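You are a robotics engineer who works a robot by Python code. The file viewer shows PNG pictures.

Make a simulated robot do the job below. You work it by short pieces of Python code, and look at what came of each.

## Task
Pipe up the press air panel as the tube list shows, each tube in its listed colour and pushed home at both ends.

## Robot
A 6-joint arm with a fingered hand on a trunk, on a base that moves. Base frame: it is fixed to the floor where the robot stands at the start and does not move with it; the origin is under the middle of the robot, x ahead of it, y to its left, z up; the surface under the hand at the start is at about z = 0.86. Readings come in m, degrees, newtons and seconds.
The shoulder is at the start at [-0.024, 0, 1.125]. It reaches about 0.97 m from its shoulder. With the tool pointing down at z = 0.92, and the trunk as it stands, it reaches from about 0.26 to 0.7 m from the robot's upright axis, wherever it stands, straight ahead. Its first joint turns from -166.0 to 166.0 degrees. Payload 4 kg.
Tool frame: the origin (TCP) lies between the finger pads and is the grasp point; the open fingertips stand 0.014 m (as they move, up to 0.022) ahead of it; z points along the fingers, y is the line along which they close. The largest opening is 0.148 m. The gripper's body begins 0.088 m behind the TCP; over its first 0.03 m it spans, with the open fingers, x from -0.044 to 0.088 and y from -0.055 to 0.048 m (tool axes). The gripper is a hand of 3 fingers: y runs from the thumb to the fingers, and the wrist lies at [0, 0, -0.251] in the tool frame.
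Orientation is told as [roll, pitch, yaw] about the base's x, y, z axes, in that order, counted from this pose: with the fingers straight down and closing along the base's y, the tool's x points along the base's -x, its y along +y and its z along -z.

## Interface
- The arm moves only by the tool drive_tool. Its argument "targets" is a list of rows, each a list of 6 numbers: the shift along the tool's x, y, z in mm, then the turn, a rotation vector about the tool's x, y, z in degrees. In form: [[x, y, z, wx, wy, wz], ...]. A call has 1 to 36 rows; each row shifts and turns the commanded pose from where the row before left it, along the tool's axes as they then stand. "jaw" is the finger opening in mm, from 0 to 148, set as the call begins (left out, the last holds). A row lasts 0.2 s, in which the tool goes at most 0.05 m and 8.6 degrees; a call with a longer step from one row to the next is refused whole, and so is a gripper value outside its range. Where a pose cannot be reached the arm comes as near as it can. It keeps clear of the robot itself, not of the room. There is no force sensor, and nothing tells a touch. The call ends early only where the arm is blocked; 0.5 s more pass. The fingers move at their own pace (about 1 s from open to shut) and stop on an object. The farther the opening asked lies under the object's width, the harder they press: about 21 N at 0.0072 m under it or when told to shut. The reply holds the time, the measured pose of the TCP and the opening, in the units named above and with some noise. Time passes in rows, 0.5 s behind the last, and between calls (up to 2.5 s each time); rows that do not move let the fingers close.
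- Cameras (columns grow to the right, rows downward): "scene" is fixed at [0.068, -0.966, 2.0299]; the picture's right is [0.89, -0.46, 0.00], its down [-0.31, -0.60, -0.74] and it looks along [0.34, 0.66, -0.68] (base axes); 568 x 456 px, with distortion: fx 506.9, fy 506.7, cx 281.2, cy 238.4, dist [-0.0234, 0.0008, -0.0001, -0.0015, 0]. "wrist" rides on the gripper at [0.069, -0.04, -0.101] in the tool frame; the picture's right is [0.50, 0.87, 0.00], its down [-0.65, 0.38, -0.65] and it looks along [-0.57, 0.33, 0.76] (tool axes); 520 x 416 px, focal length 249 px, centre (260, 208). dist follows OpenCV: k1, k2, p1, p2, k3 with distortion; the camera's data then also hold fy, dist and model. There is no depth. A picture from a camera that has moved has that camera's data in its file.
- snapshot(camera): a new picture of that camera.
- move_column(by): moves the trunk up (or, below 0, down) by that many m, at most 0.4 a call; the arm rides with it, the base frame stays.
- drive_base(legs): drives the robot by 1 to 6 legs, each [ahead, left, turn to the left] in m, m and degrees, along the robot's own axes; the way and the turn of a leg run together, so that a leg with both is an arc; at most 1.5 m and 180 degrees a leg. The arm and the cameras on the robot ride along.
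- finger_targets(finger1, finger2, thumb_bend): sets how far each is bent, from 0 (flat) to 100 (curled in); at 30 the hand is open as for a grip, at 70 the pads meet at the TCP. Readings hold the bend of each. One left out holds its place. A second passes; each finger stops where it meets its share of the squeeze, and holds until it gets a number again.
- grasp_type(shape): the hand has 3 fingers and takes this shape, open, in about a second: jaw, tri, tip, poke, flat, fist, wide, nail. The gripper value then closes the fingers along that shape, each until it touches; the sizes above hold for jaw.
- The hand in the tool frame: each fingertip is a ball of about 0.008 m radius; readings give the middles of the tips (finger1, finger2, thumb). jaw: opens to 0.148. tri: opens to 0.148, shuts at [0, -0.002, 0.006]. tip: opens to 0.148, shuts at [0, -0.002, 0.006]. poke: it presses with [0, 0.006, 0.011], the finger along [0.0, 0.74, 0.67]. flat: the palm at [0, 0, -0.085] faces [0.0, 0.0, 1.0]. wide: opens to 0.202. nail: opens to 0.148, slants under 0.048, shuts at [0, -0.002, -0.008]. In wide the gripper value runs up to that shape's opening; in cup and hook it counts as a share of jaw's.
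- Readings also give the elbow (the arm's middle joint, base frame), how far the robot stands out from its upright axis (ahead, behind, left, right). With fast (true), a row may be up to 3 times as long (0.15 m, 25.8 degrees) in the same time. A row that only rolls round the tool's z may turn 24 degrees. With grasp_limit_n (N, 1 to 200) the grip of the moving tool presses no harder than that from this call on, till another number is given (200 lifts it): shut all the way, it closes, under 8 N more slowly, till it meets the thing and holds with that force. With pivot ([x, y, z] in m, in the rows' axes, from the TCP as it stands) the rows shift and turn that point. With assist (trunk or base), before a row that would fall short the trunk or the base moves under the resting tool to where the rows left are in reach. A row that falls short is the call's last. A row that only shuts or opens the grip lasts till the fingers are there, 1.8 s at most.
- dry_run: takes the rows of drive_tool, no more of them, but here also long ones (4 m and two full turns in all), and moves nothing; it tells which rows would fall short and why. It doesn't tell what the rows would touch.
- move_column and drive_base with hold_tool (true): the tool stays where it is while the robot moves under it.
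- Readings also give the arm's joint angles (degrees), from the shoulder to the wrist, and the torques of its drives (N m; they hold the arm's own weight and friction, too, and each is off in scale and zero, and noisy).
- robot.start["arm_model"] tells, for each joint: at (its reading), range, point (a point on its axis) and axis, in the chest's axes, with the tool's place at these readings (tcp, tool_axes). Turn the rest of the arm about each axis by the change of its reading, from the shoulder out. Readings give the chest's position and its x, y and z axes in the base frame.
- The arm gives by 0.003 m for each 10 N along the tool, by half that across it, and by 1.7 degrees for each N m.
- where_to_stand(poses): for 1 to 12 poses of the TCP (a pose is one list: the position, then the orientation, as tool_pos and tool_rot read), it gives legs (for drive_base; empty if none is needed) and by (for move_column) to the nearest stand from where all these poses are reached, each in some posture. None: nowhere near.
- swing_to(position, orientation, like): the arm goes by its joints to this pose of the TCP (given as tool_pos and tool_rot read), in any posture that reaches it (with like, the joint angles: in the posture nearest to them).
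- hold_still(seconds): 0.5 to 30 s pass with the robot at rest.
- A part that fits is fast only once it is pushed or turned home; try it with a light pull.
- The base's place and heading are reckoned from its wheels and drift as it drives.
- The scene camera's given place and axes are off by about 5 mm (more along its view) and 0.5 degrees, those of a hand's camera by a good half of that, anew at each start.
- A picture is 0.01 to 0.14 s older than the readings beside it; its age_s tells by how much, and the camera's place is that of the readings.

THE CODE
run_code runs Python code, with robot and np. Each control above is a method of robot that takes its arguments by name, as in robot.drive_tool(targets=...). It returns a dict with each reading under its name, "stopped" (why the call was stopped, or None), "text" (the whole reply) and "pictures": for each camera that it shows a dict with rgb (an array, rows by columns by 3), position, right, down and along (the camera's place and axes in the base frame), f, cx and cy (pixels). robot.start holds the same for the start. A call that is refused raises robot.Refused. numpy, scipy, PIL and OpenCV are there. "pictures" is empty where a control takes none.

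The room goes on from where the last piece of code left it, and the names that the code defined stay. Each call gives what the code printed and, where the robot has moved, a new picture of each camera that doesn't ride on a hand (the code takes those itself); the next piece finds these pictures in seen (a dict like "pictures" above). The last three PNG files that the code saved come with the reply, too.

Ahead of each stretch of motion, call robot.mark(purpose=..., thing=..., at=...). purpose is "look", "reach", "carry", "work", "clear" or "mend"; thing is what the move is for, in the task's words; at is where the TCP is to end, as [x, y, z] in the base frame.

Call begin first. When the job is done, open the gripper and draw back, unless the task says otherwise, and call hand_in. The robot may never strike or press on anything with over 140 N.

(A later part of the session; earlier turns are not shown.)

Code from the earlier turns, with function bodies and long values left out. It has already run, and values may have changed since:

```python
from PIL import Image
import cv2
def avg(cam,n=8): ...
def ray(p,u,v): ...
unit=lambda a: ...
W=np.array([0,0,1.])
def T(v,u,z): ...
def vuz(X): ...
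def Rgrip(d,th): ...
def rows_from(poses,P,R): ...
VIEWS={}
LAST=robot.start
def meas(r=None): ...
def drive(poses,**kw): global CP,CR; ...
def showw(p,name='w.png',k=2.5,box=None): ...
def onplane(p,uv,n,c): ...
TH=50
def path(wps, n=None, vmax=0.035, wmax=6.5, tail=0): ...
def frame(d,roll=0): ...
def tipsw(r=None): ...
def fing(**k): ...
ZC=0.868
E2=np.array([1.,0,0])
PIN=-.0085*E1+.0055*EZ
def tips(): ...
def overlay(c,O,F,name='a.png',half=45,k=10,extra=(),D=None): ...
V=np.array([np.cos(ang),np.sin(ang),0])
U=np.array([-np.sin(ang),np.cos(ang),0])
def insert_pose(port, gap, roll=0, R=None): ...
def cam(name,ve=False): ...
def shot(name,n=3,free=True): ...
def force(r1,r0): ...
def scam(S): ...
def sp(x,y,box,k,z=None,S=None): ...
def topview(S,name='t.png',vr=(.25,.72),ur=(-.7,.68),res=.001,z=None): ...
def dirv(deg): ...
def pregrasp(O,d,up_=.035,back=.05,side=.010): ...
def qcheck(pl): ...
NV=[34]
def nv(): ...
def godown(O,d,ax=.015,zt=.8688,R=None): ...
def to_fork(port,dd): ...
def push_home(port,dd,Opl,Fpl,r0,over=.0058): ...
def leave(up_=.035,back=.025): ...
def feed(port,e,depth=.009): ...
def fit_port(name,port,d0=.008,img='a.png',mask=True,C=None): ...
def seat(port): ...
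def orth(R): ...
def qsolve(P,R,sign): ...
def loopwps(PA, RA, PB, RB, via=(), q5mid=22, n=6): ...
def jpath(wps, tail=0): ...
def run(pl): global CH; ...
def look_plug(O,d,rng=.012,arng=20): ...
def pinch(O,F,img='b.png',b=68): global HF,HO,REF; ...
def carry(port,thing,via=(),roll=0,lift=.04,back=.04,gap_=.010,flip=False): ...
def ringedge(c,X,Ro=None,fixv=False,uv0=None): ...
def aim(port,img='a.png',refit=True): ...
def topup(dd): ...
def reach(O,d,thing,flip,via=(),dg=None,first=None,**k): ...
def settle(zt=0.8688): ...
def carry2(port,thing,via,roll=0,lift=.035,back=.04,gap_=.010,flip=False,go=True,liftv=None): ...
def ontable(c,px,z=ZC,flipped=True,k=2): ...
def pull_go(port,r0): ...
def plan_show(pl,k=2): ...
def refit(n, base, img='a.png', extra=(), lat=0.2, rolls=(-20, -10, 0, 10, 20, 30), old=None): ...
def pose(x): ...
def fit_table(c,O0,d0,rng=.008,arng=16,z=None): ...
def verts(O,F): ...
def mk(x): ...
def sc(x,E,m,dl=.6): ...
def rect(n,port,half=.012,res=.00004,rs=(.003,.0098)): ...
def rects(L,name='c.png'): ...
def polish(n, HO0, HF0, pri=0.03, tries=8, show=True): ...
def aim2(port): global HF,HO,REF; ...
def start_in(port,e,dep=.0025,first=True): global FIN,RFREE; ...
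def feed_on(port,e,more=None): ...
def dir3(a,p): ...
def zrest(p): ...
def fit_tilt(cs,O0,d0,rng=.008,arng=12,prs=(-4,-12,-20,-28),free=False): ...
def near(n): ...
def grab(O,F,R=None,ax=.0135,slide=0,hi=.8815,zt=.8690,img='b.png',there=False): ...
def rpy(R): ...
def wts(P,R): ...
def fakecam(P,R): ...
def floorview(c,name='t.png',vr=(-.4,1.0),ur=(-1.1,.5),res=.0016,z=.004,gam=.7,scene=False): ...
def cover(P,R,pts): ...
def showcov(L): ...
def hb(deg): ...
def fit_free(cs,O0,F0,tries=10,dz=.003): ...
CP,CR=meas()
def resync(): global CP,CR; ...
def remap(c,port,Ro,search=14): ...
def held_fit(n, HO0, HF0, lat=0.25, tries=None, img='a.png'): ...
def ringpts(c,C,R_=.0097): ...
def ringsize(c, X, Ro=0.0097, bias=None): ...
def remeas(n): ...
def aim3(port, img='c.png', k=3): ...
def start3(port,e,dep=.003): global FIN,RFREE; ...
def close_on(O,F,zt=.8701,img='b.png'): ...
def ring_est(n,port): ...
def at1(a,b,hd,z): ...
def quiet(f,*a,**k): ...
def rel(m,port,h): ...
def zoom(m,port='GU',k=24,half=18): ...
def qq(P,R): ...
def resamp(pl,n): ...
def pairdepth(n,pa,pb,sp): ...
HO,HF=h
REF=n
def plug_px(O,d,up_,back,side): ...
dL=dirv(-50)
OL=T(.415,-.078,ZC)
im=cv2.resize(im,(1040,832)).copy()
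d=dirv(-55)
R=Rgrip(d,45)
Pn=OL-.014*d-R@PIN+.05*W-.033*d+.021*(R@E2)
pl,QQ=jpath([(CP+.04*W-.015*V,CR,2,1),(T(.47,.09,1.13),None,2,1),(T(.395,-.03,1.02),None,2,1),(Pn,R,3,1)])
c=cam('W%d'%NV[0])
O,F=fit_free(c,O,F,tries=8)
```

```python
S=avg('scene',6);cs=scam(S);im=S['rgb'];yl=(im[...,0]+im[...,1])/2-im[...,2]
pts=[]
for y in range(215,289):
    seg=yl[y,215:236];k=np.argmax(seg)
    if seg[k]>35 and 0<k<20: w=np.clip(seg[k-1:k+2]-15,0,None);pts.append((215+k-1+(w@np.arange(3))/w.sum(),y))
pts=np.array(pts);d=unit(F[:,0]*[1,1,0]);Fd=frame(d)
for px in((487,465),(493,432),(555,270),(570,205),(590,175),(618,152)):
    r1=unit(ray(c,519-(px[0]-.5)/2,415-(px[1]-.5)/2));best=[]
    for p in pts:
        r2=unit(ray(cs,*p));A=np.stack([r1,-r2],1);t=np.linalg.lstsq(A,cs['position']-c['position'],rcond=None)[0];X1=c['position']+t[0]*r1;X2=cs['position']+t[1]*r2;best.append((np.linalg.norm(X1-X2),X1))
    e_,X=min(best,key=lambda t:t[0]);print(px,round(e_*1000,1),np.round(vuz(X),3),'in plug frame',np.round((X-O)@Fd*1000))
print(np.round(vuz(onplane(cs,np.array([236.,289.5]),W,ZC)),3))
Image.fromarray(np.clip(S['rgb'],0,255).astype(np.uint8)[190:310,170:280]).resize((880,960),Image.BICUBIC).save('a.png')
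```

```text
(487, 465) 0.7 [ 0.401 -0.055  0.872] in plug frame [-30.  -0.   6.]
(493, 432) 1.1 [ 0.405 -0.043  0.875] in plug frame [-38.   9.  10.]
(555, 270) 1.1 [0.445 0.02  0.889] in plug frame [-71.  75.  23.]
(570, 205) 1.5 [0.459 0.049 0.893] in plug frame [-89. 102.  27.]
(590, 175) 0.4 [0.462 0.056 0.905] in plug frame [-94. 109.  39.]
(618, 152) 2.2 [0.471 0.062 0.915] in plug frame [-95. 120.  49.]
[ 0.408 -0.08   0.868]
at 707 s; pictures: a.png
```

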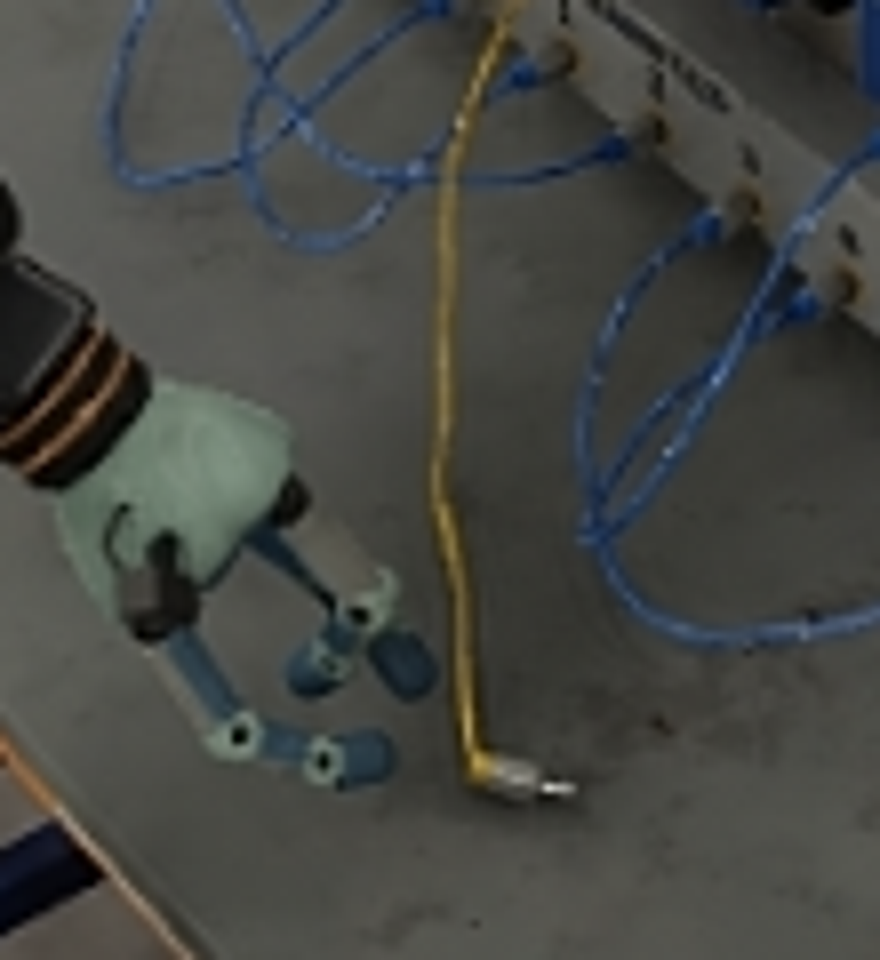

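```python
O=O+unit(O-c['position'])*(-.001);R=Rgrip(d,47);Pg=O-.0115*d-R@PIN;Pg[2]=.8815;print(qq(Pg,R))
r=run(path([(Pg+.022*W+.003*d+.003*(R@E2),R,2),(Pg,R,2.3)]));tips()
n=nv();shot(n,5,free=False);c=cam(n);O4,F4=fit_free(c,O,F,tries=8);overlay(c,O4,F4,'a.png');print('tips rel',np.round((tipsw()[:2]-O4)@frame(d)*1000,1).tolist());showw(VIEWS[n],'b.png',2)
```

```text
[[-25, 33, 131, -100, 48, -12], [-25, 33, 131, 80, -48, 168]]
t 709.0 stop None tcp [ 0.4104 -0.0737  0.8826] err mm [-0.7 -2.   1.1] deg [-0.09 -0.05 -0.34] q [-24.4  33.  131.6  79.8 -48.  167.8] tq [ -0.71 -17.2   -1.85  -0.02  -0.63   0.03] bend [62.0, 62.0, 96.0] op 0.0266
tips [[-10.9, 19.7, 5.8], [-11.2, -19.8, 6.2], [-25.6, 0.1, -28.3]] world [[0.3918, -0.0809, 0.8707], [0.4259, -0.061, 0.8702], [0.391, -0.0408, 0.8831]]
6.62 [ 0.4163 -0.0801  0.8673] centre z 0.8673 dir -59.7 pitch 0.2
6.62 [ 0.4162 -0.0801  0.8674] centre z 0.8674 dir -59.7 pitch 0.1
6.62 [ 0.4163 -0.0801  0.8674] centre z 0.8674 dir -59.7 pitch 0.1
6.62 [ 0.4163 -0.0801  0.8673] centre z 0.8672 dir -59.7 pitch 0.1
6.61 [ 0.416  -0.0801  0.8677] centre z 0.8677 dir -59.7 pitch 0.0
tips rel [[-11.8, -21.5, 3.4], [-11.5, 18.0, 2.9]]
at 709 s; pictures: scene, a.png, b.png
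```

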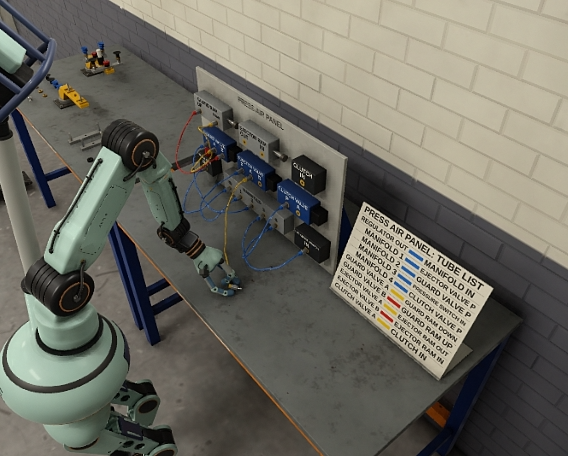

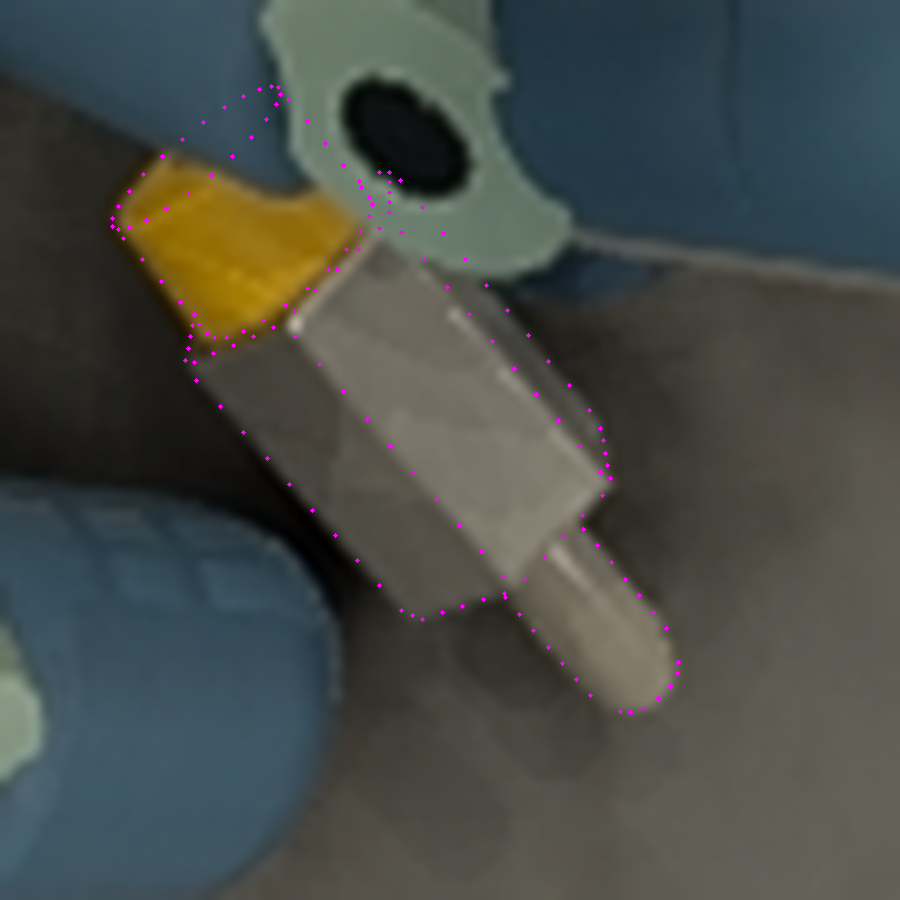

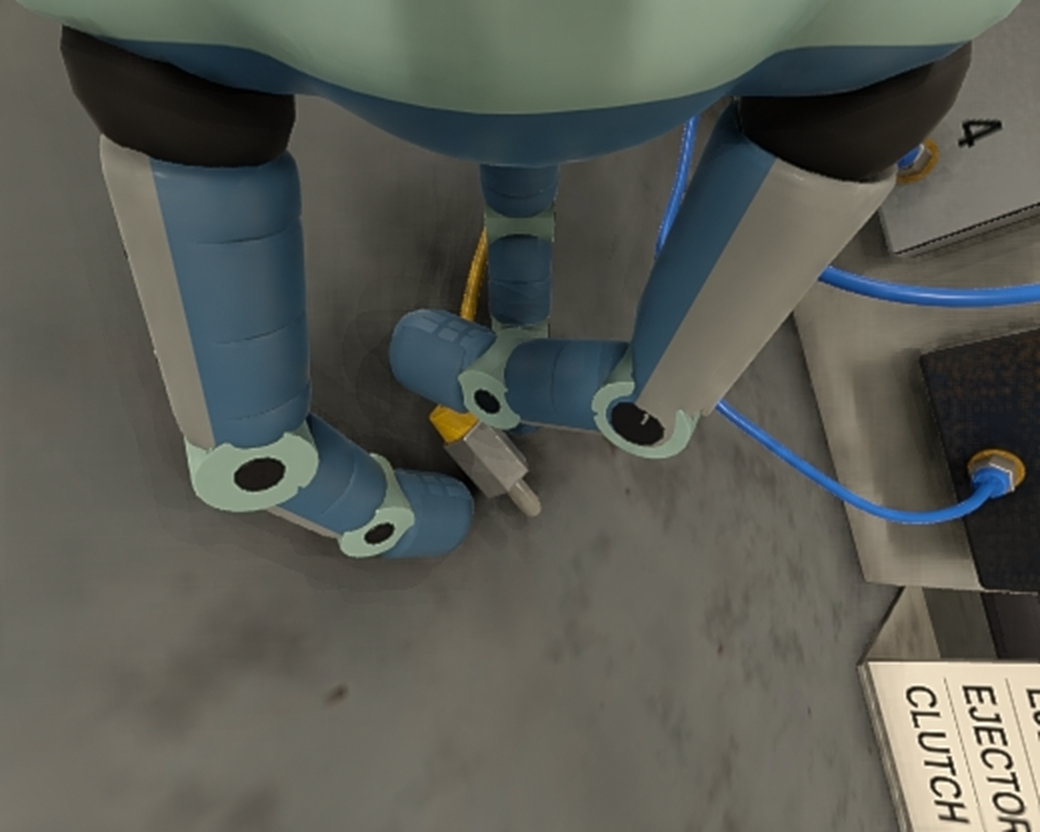

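```python
Fd=frame(d);dl=Fd@np.array([-.0012,.0015,-.0024])
drive([(CP+.6*dl,CR),(CP+dl,CR)]);print('tips rel',np.round((tipsw()[:2]-O4)@Fd*1000,1).tolist())
close_on(O4,F4,zt=.8690)
```

```text
t 709.8 stop None tcp [ 0.4105 -0.0726  0.8809] err mm [-1.2 -2.7  1.8] deg [-0.04 -0.14 -0.24] q [-24.6  33.4 131.4  79.9 -48.1 168. ] tq [ -1.17 -15.2   -1.34   0.19   0.3    0.03] bend [63.0, 63.0, 95.0] op 0.0259
tips rel [[-13.4, -19.6, 2.0], [-13.0, 17.6, 1.7]]
t 711.1 stop None tcp [ 0.4099 -0.0735  0.8787] err mm [-1.8 -3.6 -0.4] deg [ 0.    0.   -0.24] q [-24.6  33.4 131.4  79.9 -48.1 168. ] tq [ -1.07 -16.07  -1.9    0.12  -0.25   0.05] bend [64.0, 64.0, 96.0] op 0.0256
tips [[-8.3, 15.7, 6.3], [-8.7, -16.7, 5.9], [-25.6, 0.1, -28.3]] world [[0.3958, -0.0806, 0.8683], [0.4235, -0.0636, 0.8683], [0.3904, -0.0407, 0.8793]]
tips z 0.8694 need -0.4 sink -0.6
t 711.7 stop None tcp [ 0.4096 -0.0732  0.8792] err mm [-2.1 -3.3  0.7] deg [-0.09 -0.05 -0.24] q [-24.6  33.4 131.4  79.9 -48.1 168. ] tq [ -0.9  -13.71  -1.46   0.     0.23   0.12] bend [64.0, 64.0, 96.0] op 0.024
settled [[-12.7, -18.1, -0.3], [-13.2, 14.9, 0.7]]
t 712.6 stop None tcp [ 0.4103 -0.0723  0.8778] err mm [-1.5 -2.3 -0.7] deg [ 0.    0.   -0.24] q [-24.6  33.6 131.4  79.7 -48.1 168.2] tq [ -0.65 -16.84  -2.23  -0.03  -0.72   0.1 ] bend [67.0, 64.0, 95.0] op 0.0282
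tips [[-3.5, 12.5, 10.3], [-5.1, -15.8, 8.0], [-25.6, 0.1, -28.3]] world [[0.4021, -0.083, 0.8682], [0.4251, -0.0663, 0.8686], [0.3908, -0.0394, 0.8784]]
tip distance 28.4
held: score 6.99 pitch up -0.8 yaw left 3.0 roll 37.7; pinch in plug frame [-16.2   0.5   0.9] tip(tool) [13.9 -3.4 33. ] spread [0.3, 0.2, 10.8, 10.1]
at 713 s; pictures: scene, b.png
```

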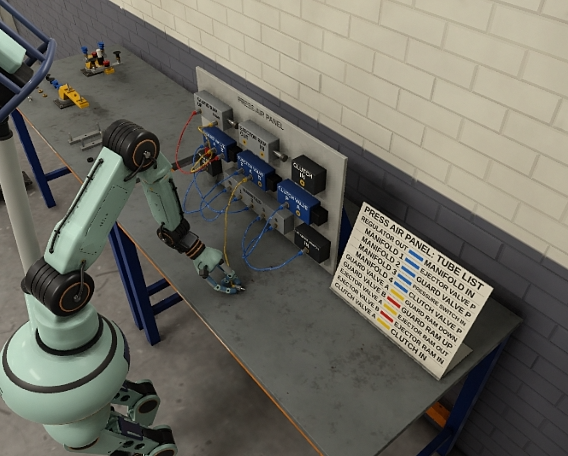

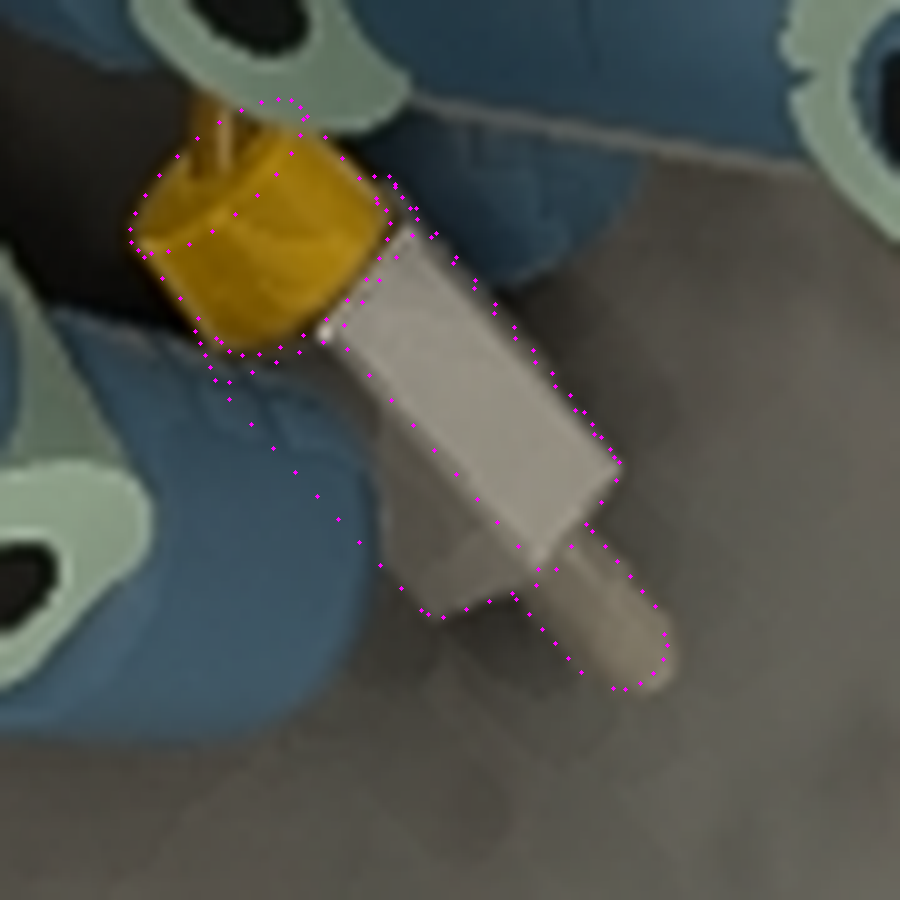

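```python
n=nv();shot(n,8,free=False);h=polish(n,HO+.001*HF[:,0],HF,pri=.05);HO,HF=h
Pg,Rg=insert_pose('EO',.013,0)
robot.mark(purpose='carry',thing='yellow tube, second end, to EJECTOR RAM OUT',at=[float(x) for x in Pg])
r=run(path([(CP+.012*W+.001*U,CR,1.5),(CP+.04*W+.008*U-.004*V,CR,2)]));tips()
n=nv();shot(n,6);c=cam(n);h=polish(n,HO,HF,pri=.05);P,R=c['T'];overlay(c,P+R@h[0],R@h[1],'a.png');showw(VIEWS[n],'b.png',2)
```

```text
6.72 pitch 3.2 yaw 1.1 [-16.5  -0.8   2.3] [14.8 -3.  32.8]
 6.66 pitch -0.2 yaw 2.8 [-16.4  -0.3   1.3] [14.  -3.5 33.2]
 6.65 pitch -0.1 yaw 2.7 [-16.5  -0.4   1.5] [14.  -3.5 33.3]
 6.65 pitch -0.1 yaw 2.8 [-16.4  -0.3   1.3] [14.  -3.5 33.1]
t 714.2 stop None tcp [ 0.4062 -0.0622  0.9187] err mm [-1.5 -0.3  0.2] deg [ 0.05 -0.09 -0.14] q [-26.4  26.8 132.7  86.3 -47.9 160.9] tq [ -0.43 -15.14  -3.08  -0.04  -0.81   0.07] bend [67.0, 64.0, 94.0] op 0.028
tips [[-4.0, 10.7, 9.2], [-4.9, -17.2, 9.1], [-25.6, 0.1, -28.3]] world [[0.399, -0.0711, 0.9095], [0.4227, -0.0563, 0.9089], [0.3867, -0.0294, 0.9193]]
 5.91 pitch 2.0 yaw -0.1 [-17.4  -0.3   3.8] [13.6 -3.5 34.9]
 5.91 pitch 2.0 yaw -0.0 [-17.4  -0.3   3.8] [13.6 -3.5 34.9]
 5.90 pitch 2.2 yaw -0.4 [-17.4  -0.4   3.8] [13.7 -3.4 34.9]
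 5.90 pitch 2.0 yaw -0.2 [-17.5  -0.4   3.8] [13.6 -3.5 34.9]
at 714 s; pictures: scene, a.png, b.png
```

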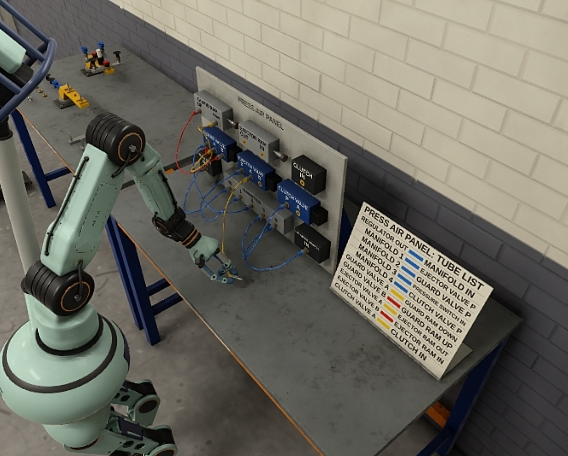

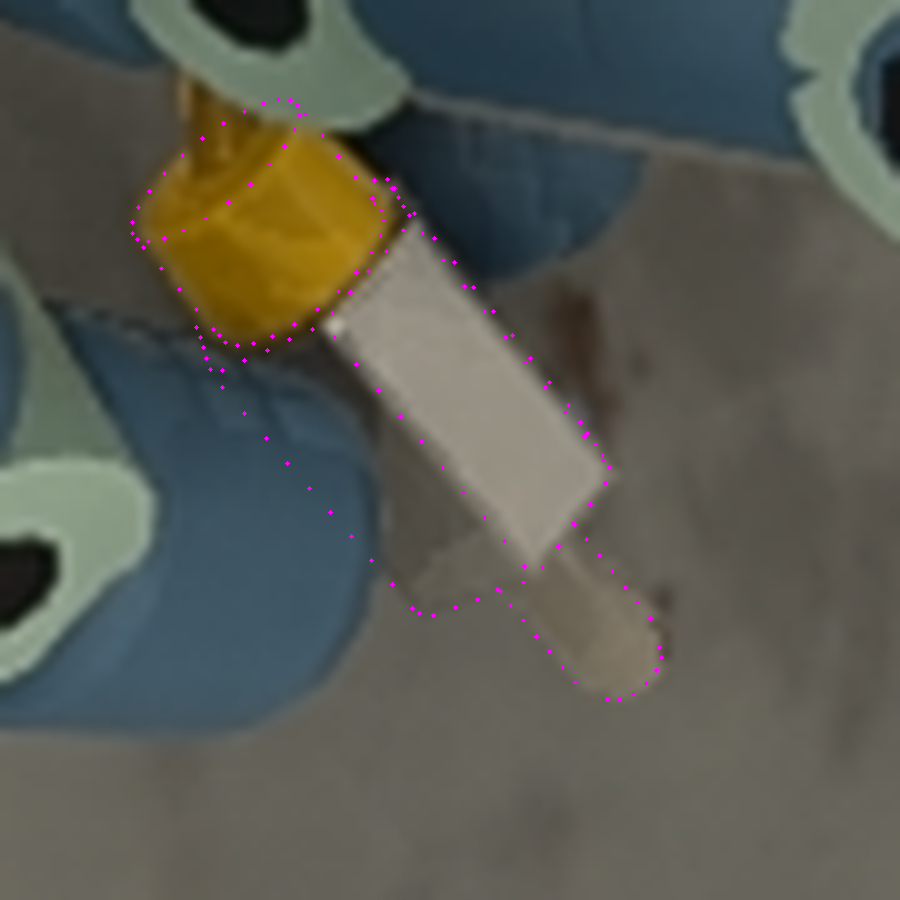

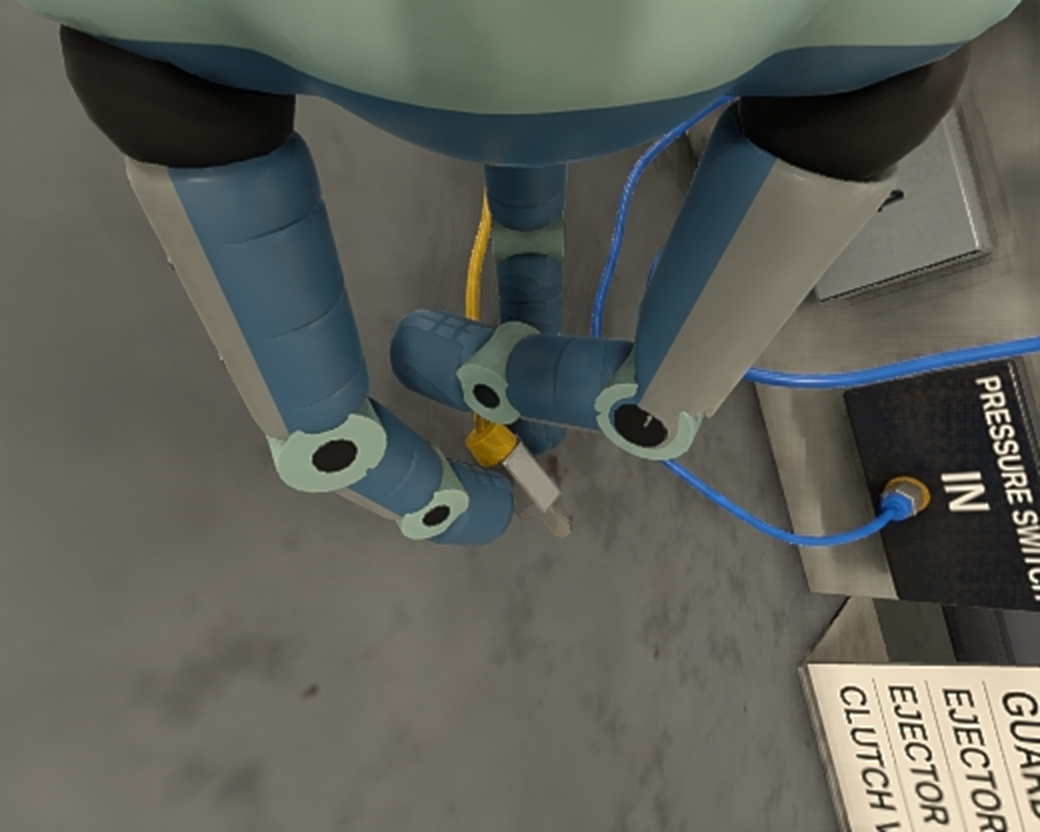

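```python
HO,HF=h
d=dirv(-74);R=Rgrip(d,48);Ot=T(.405,-.072,ZC+.0008);Pd=Ot-R@HO;print(qq(Pd,R),np.round(vuz(Pd),4),np.round(vuz(R@HF[:,0]),3))
robot.mark(purpose='mend',thing='yellow tube: grip the second plug anew',at=[float(x) for x in Pd])
r=run(path([(Pd+.008*W,R,2.5),(Pd,R,1.6)]));tips()
fing(finger1=62.5,finger2=62.5)
n=nv();shot(n,5,free=False);c=cam(n);O5,F5=fit_table(c,Ot,d,.008,12);O4,F4=fit_free(c,O5,F5,tries=8);overlay(c,O4,F4,'a.png');d=unit(F4[:,0]*[1,1,0]);print('tips rel',np.round((tipsw()[:2]-O4)@frame(d)*1000,1).tolist());showw(VIEWS[n],'b.png',2)
```

```text
[[-29, 36, 124, -79, 53, -16], [-29, 36, 124, 101, -53, 164]] [ 0.3957 -0.0525  0.8817] [ 0.273 -0.962  0.001]
t 715.6 stop None tcp [ 0.3955 -0.053   0.8801] err mm [-0.3 -0.5 -1.6] deg [-0.    0.    0.11] q [-29.4  35.7 125.  100.8 -53.  164.2] tq [ -0.7  -18.17  -2.15  -0.15  -0.69   0.04] bend [67.0, 64.0, 94.0] op 0.028
tips [[-4.0, 10.7, 9.2], [-4.9, -17.2, 9.1], [-25.6, 0.1, -28.3]] world [[0.3863, -0.06, 0.871], [0.413, -0.0516, 0.8704], [0.3848, -0.0164, 0.88]]
t 716.8 stop None tcp [ 0.3954 -0.053   0.8805] err mm [-0.4 -0.5 -1.2] deg [-0.    0.    0.11] q [-29.4  35.6 125.  100.8 -53.  164.1] tq [ -0.99 -17.2   -2.58  -0.06  -0.55   0.12] bend [62.0, 62.0, 95.0] op 0.0257
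tips [[-12.7, 20.1, 5.1], [-11.7, -19.4, 6.7], [-25.6, 0.1, -28.3]] world [[0.3748, -0.0541, 0.8676], [0.4132, -0.0449, 0.8673], [0.3847, -0.0164, 0.8804]]
plug [ 0.4015 -0.0699  0.8677] dir -75.7 roll 40.5 score 7.27
7.17 [ 0.4033 -0.0707  0.8651] centre z 0.8650 dir -75.9 pitch 0.4
7.17 [ 0.4034 -0.0708  0.8649] centre z 0.8648 dir -75.9 pitch 0.5
7.17 [ 0.4032 -0.0707  0.8652] centre z 0.8651 dir -75.8 pitch 0.2
7.17 [ 0.4034 -0.0708  0.8649] centre z 0.8649 dir -75.9 pitch 0.4
7.17 [ 0.4034 -0.0708  0.8649] centre z 0.8649 dir -76.0 pitch 0.5
tips rel [[-23.1, -23.6, 2.6], [-22.7, 15.9, 2.3]]
at 717 s; pictures: scene, a.png, b.png
```

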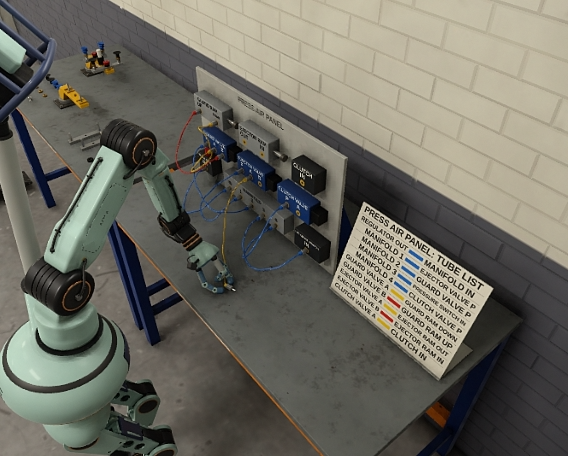

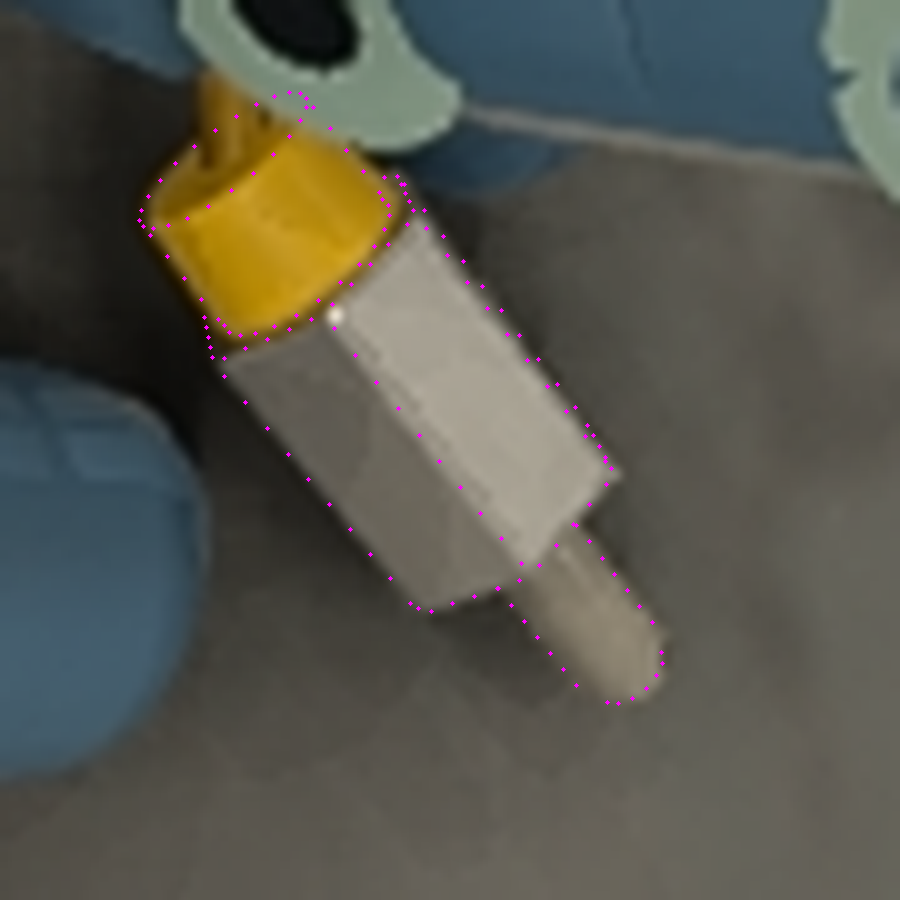

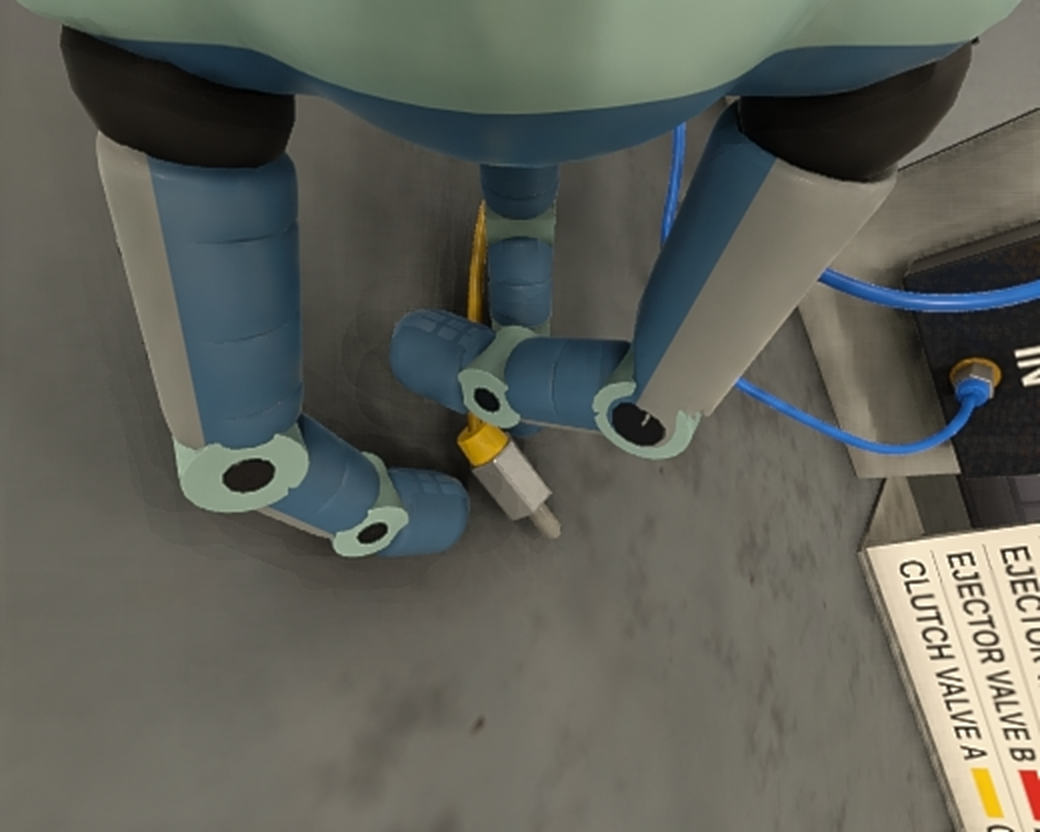

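```python
Om=.5*(O4+O5);Fd=frame(d);rel_=(tipsw()[:2].mean(0)-Om)@Fd;dl=Fd@np.array([-.0108-rel_[0],-rel_[1]+.0003,0]);print(np.round(rel_*1000,1))
R=Rgrip(d,48)
r=drive([(CP+.3*dl+.0012*W,R),(CP+.75*dl+.0012*W,R),(CP+dl-.0002*W,R)]);tips()
n=nv();shot(n,6,free=False);c=cam(n);O4,F4=fit_free(c,Om,F4,tries=8);overlay(c,O4,F4,'a.png');print('tips rel',np.round((tipsw()[:2]-O4)@Fd*1000,1).tolist())
```

```text
[-22.3  -3.1   1.1]
t 717.9 stop None tcp [ 0.3992 -0.0658  0.8806] err mm [-2.6 -3.  -0.9] deg [-0.07 -0.12 -0.08] q [-27.5  36.1 123.1 102.1 -53.1 162.4] tq [ -0.51 -17.38  -2.76  -0.07  -0.58   0.06] bend [62.0, 62.0, 96.0] op 0.0264
tips [[-11.0, 19.3, 6.3], [-10.4, -18.6, 6.5], [-25.6, 0.1, -28.3]] world [[0.3798, -0.0679, 0.8682], [0.4167, -0.0592, 0.8686], [0.3898, -0.0288, 0.8804]]
6.66 [ 0.4012 -0.071   0.8659] centre z 0.8658 dir -75.9 pitch 0.7
6.66 [ 0.4011 -0.0709  0.8661] centre z 0.8660 dir -75.9 pitch 0.6
6.65 [ 0.401  -0.0709  0.8662] centre z 0.8661 dir -75.9 pitch 0.5
6.64 [ 0.4016 -0.0711  0.8653] centre z 0.8652 dir -76.0 pitch 0.8
6.64 [ 0.4016 -0.0711  0.8653] centre z 0.8652 dir -76.0 pitch 0.9
tips rel [[-8.2, -20.0, 2.2], [-7.6, 17.9, 2.6]]
at 718 s; pictures: scene, a.png
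```

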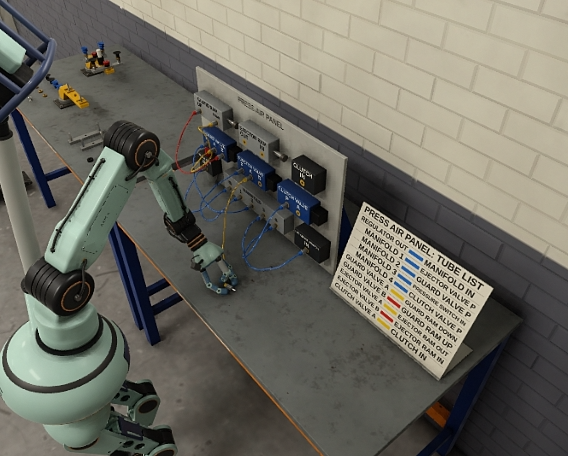

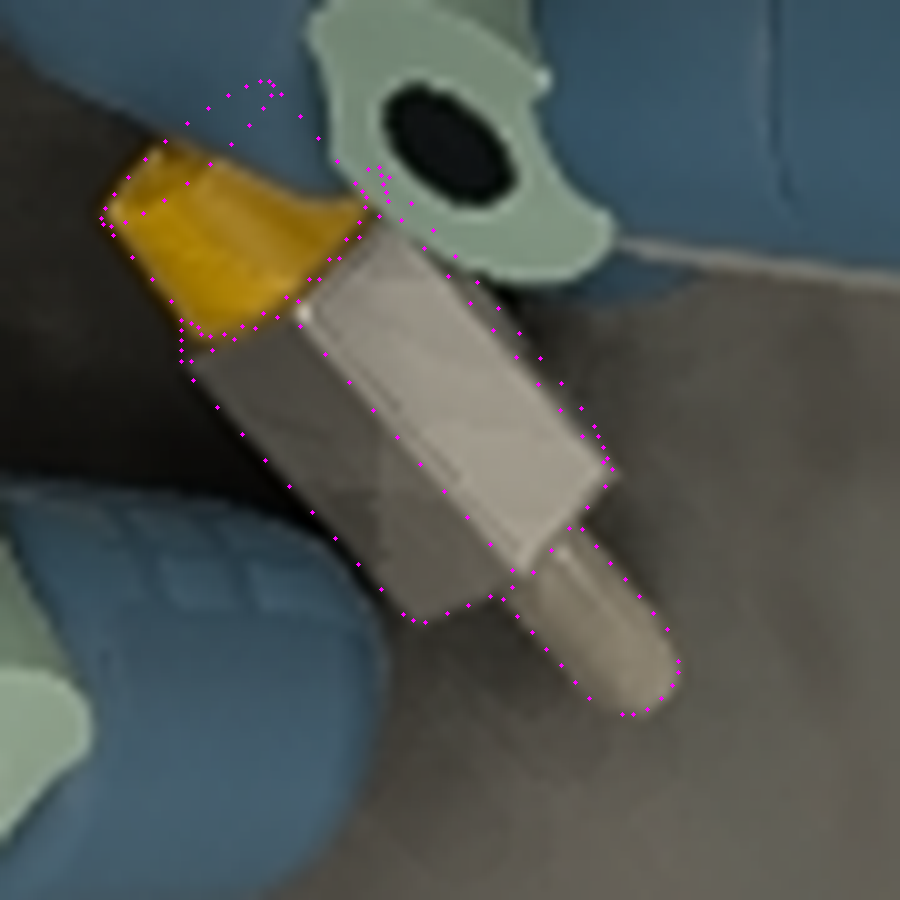

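```python
z1=meas()[0][2];fing(finger1=65,finger2=65)
zm=np.mean([z1,meas()[0][2]]);t=np.mean(LAST['fingertips'][:2],0);z=zm+(CR@t)[2];dz=min(0,max(-.003,.8680-z));print(z,dz)
if dz<-.0004: drive([(CP+.65*dz*W,CR),(CP+dz*W,CR)]);print('settled',np.round((tipsw()[:2]-O4)@Fd*1000,1).tolist())
pinch(O4+.003*d,F4,'b.png')
```

```text
t 719.2 stop None tcp [ 0.3989 -0.0657  0.8807] err mm [-2.9 -2.9 -0.8] deg [-0.    0.    0.12] q [-27.5  36.  123.2 102.1 -53.1 162.5] tq [ -0.95 -17.78  -2.48  -0.08  -0.73   0.09] bend [66.0, 65.0, 96.0] op 0.0246
tips [[-7.9, 14.5, 4.7], [-8.3, -14.7, 6.2], [-25.6, 0.1, -28.3]] world [[0.3844, -0.0675, 0.8717], [0.4129, -0.0612, 0.8704], [0.3894, -0.0288, 0.8806]]
0.8709837651089773 -0.0029837651089773543
t 720.1 stop None tcp [ 0.4014 -0.0632  0.8788] err mm [-0.5 -0.4  0.3] deg [-0.    0.    0.12] q [-27.5  36.4 123.  101.9 -53.1 162.6] tq [ -1.11 -16.71  -1.89   0.03  -0.3    0.16] bend [64.0, 65.0, 96.0] op 0.0252
settled [[-9.6, -14.1, 3.1], [-8.3, 15.8, 2.5]]
t 721.4 stop None tcp [ 0.4009 -0.0646  0.8783] err mm [-1.  -1.8 -0.2] deg [-0.02  0.1   0.02] q [-27.6  36.4 123.  102.  -53.2 162.5] tq [ -0.92 -16.51  -2.02  -0.11   0.36   0.08] bend [65.0, 65.0, 96.0] op 0.0272
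tips [[-6.5, 13.1, 7.6], [-7.2, -14.3, 8.1], [-25.6, 0.1, -28.3]] world [[0.3885, -0.0691, 0.8684], [0.415, -0.0623, 0.8675], [0.3915, -0.0276, 0.8782]]
tip distance 27.4
held: score 7.07 pitch up 1.5 yaw left 1.4 roll 43.1; pinch in plug frame [-8.4  1.6  0. ] tip(tool) [ 7.1  0.  25.2] spread [0.1, 0.1, 0.0, 1.0]
at 721 s; pictures: scene, b.png
```

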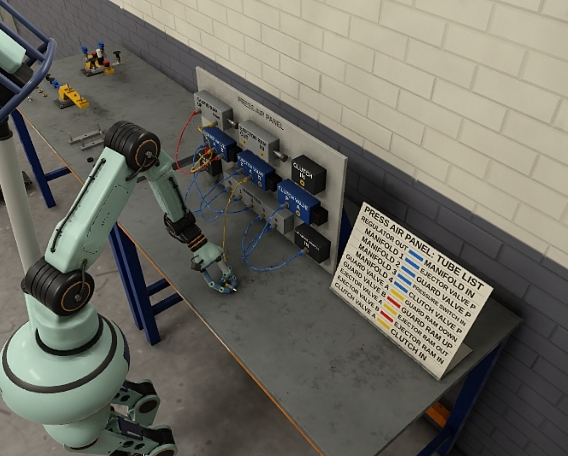

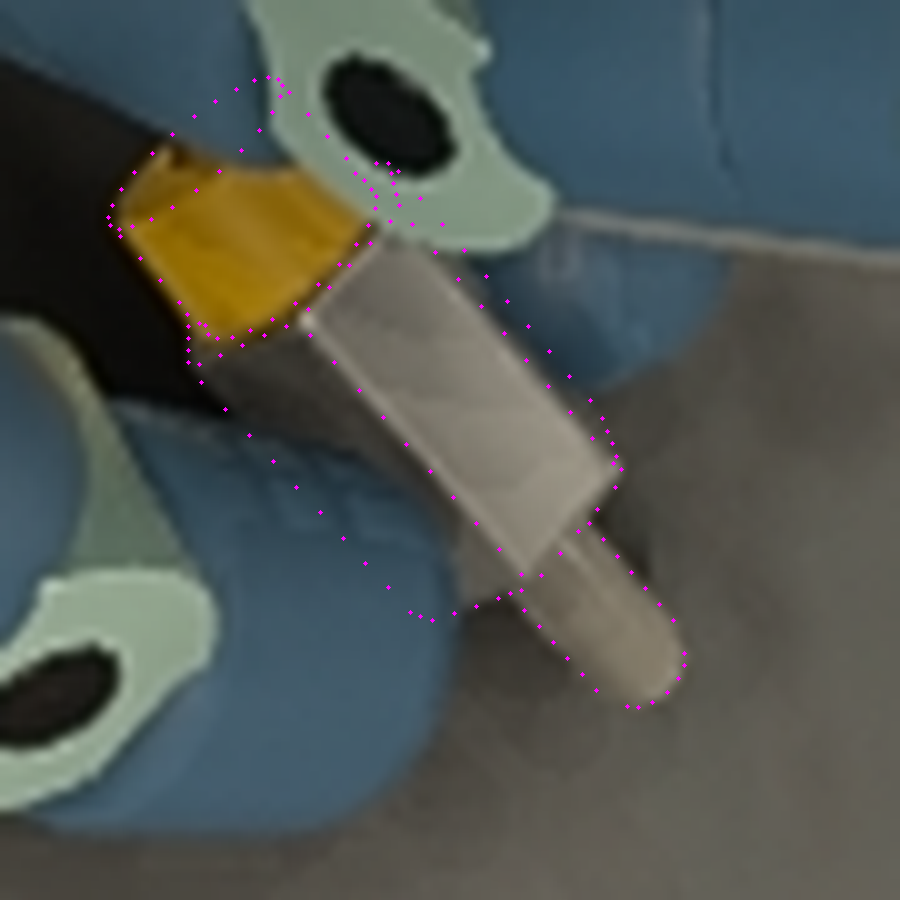

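```python
Pg,Rg=insert_pose('EO',.013,0)
robot.mark(purpose='carry',thing='yellow tube, second end, to EJECTOR RAM OUT',at=[float(x) for x in Pg])
r=run(path([(CP+.012*W+.001*U,CR,1.5),(CP+.045*W+.01*U-.005*V,CR,2)]));tips()
n=nv();shot(n,8);c=cam(n);h=polish(n,HO,HF,pri=.05);P,R=c['T'];overlay(c,P+R@h[0],R@h[1],'a.png');showw(VIEWS[n],'b.png',2)
```

```text
t 722.8 stop None tcp [ 0.3964 -0.0547  0.9248] err mm [-0.4 -1.8  1.3] deg [-0.    0.    0.12] q [-29.4  29.4 124.6 107.3 -55.1 156.4] tq [ -0.78 -16.58  -3.56  -0.16  -0.81   0.11] bend [65.0, 64.0, 96.0] op 0.026
tips [[-10.7, 11.8, 9.1], [-10.7, -14.3, 7.6], [-25.6, 0.1, -28.3]] world [[0.3849, -0.0572, 0.9108], [0.4099, -0.0497, 0.9118], [0.387, -0.0177, 0.9247]]
 4.76 pitch 1.5 yaw 5.2 [-8.2 -0.4  0.4] [ 3.5 -3.7 24.9]
 4.76 pitch 0.1 yaw 4.1 [-8.3 -0.4  1.2] [ 2.6 -3.3 26. ]
 4.71 pitch 1.5 yaw 3.7 [-8.2 -0.1  0.5] [ 3.5 -2.8 25.1]
 4.64 pitch 1.6 yaw 5.2 [-8.2 -0.4  0.4] [ 3.5 -3.7 24.9]
at 723 s; pictures: scene, a.png, b.png
```

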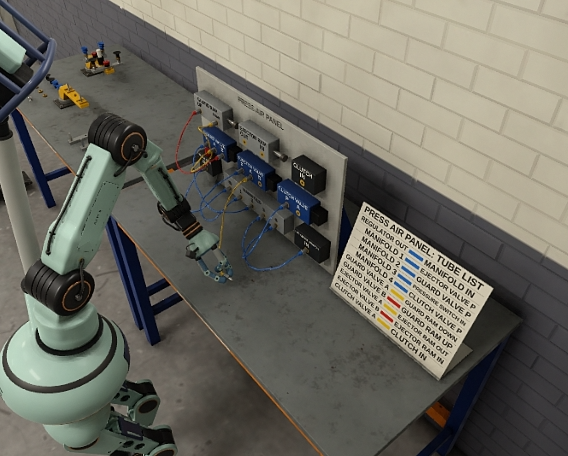

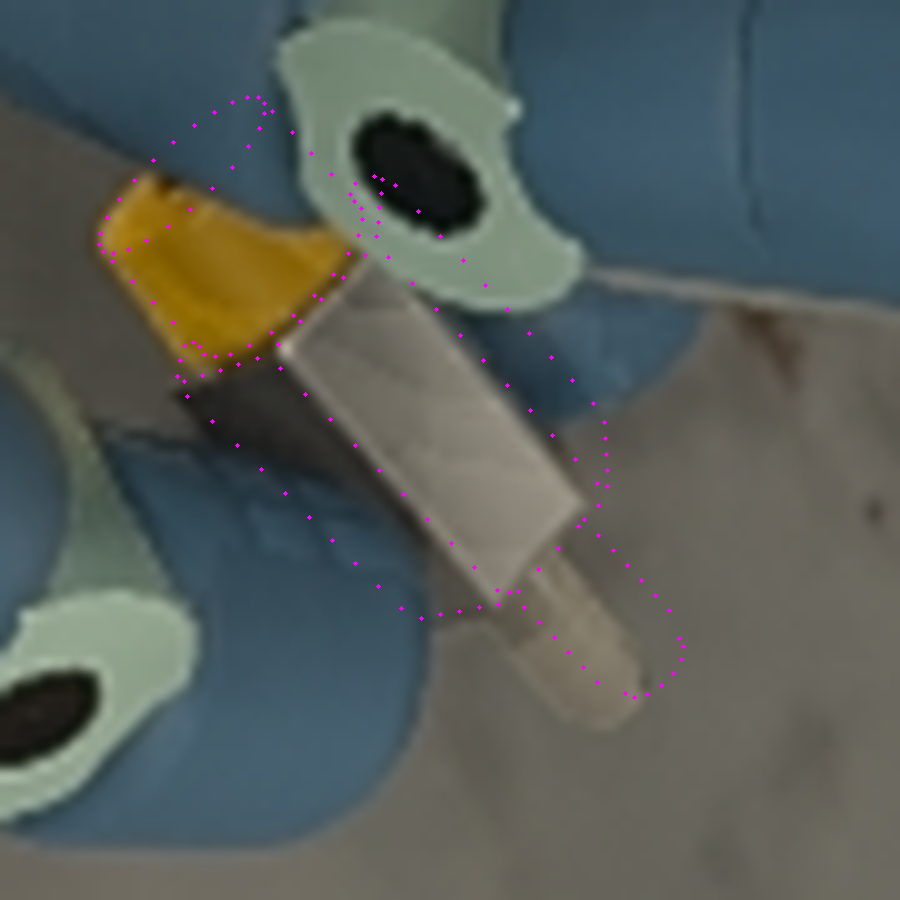

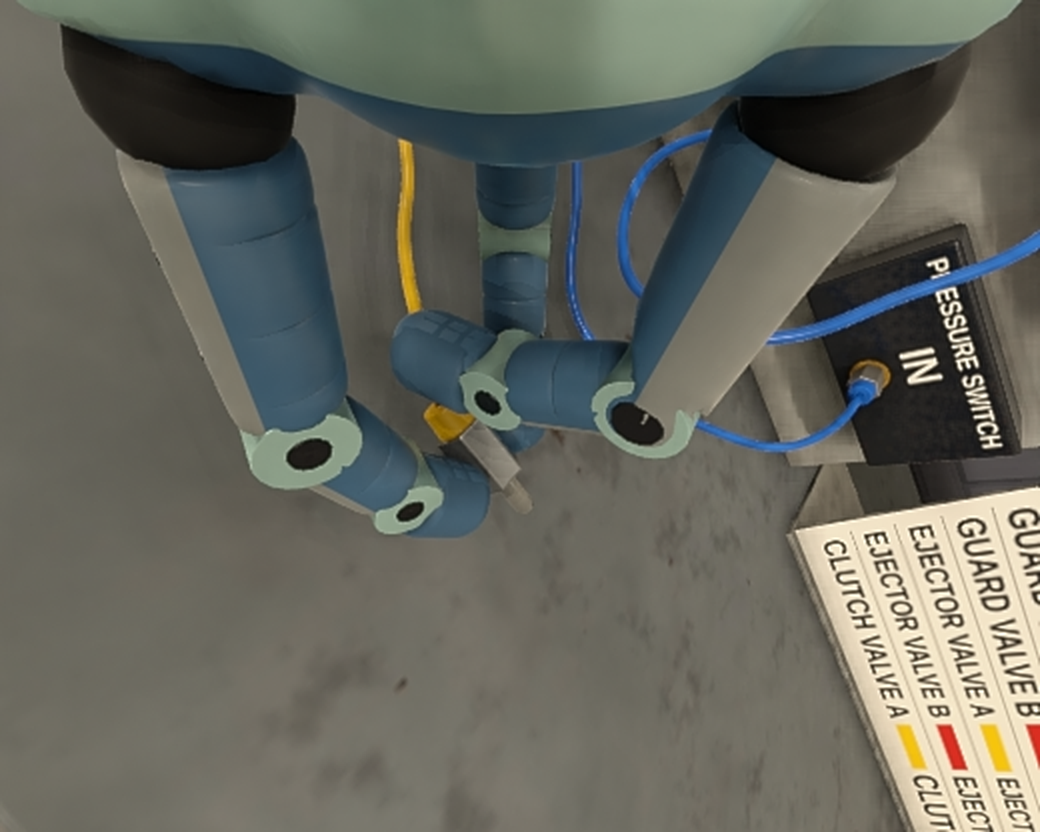

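```python
sh=np.mean(LAST['fingertips'][:2],0)-np.mean(VIEWS[REF]['r']['fingertips'][:2],0)
h=polish(n,HO+sh,HF,pri=.05,tries=12);overlay(c,P+R@h[0],R@h[1],'a.png')
```

```text
6.07 pitch 0.1 yaw 0.4 [-9.4 -0.3  3.7] [ 1.4 -1.7 28.4]
 6.07 pitch 0.1 yaw 0.5 [-9.3 -0.3  3.7] [ 1.4 -1.7 28.4]
 6.07 pitch 0.1 yaw 0.5 [-9.3 -0.3  3.6] [ 1.4 -1.7 28.4]
 6.07 pitch 0.2 yaw 0.4 [-9.4 -0.3  3.8] [ 1.4 -1.7 28.5]
at 723 s; pictures: a.png
```

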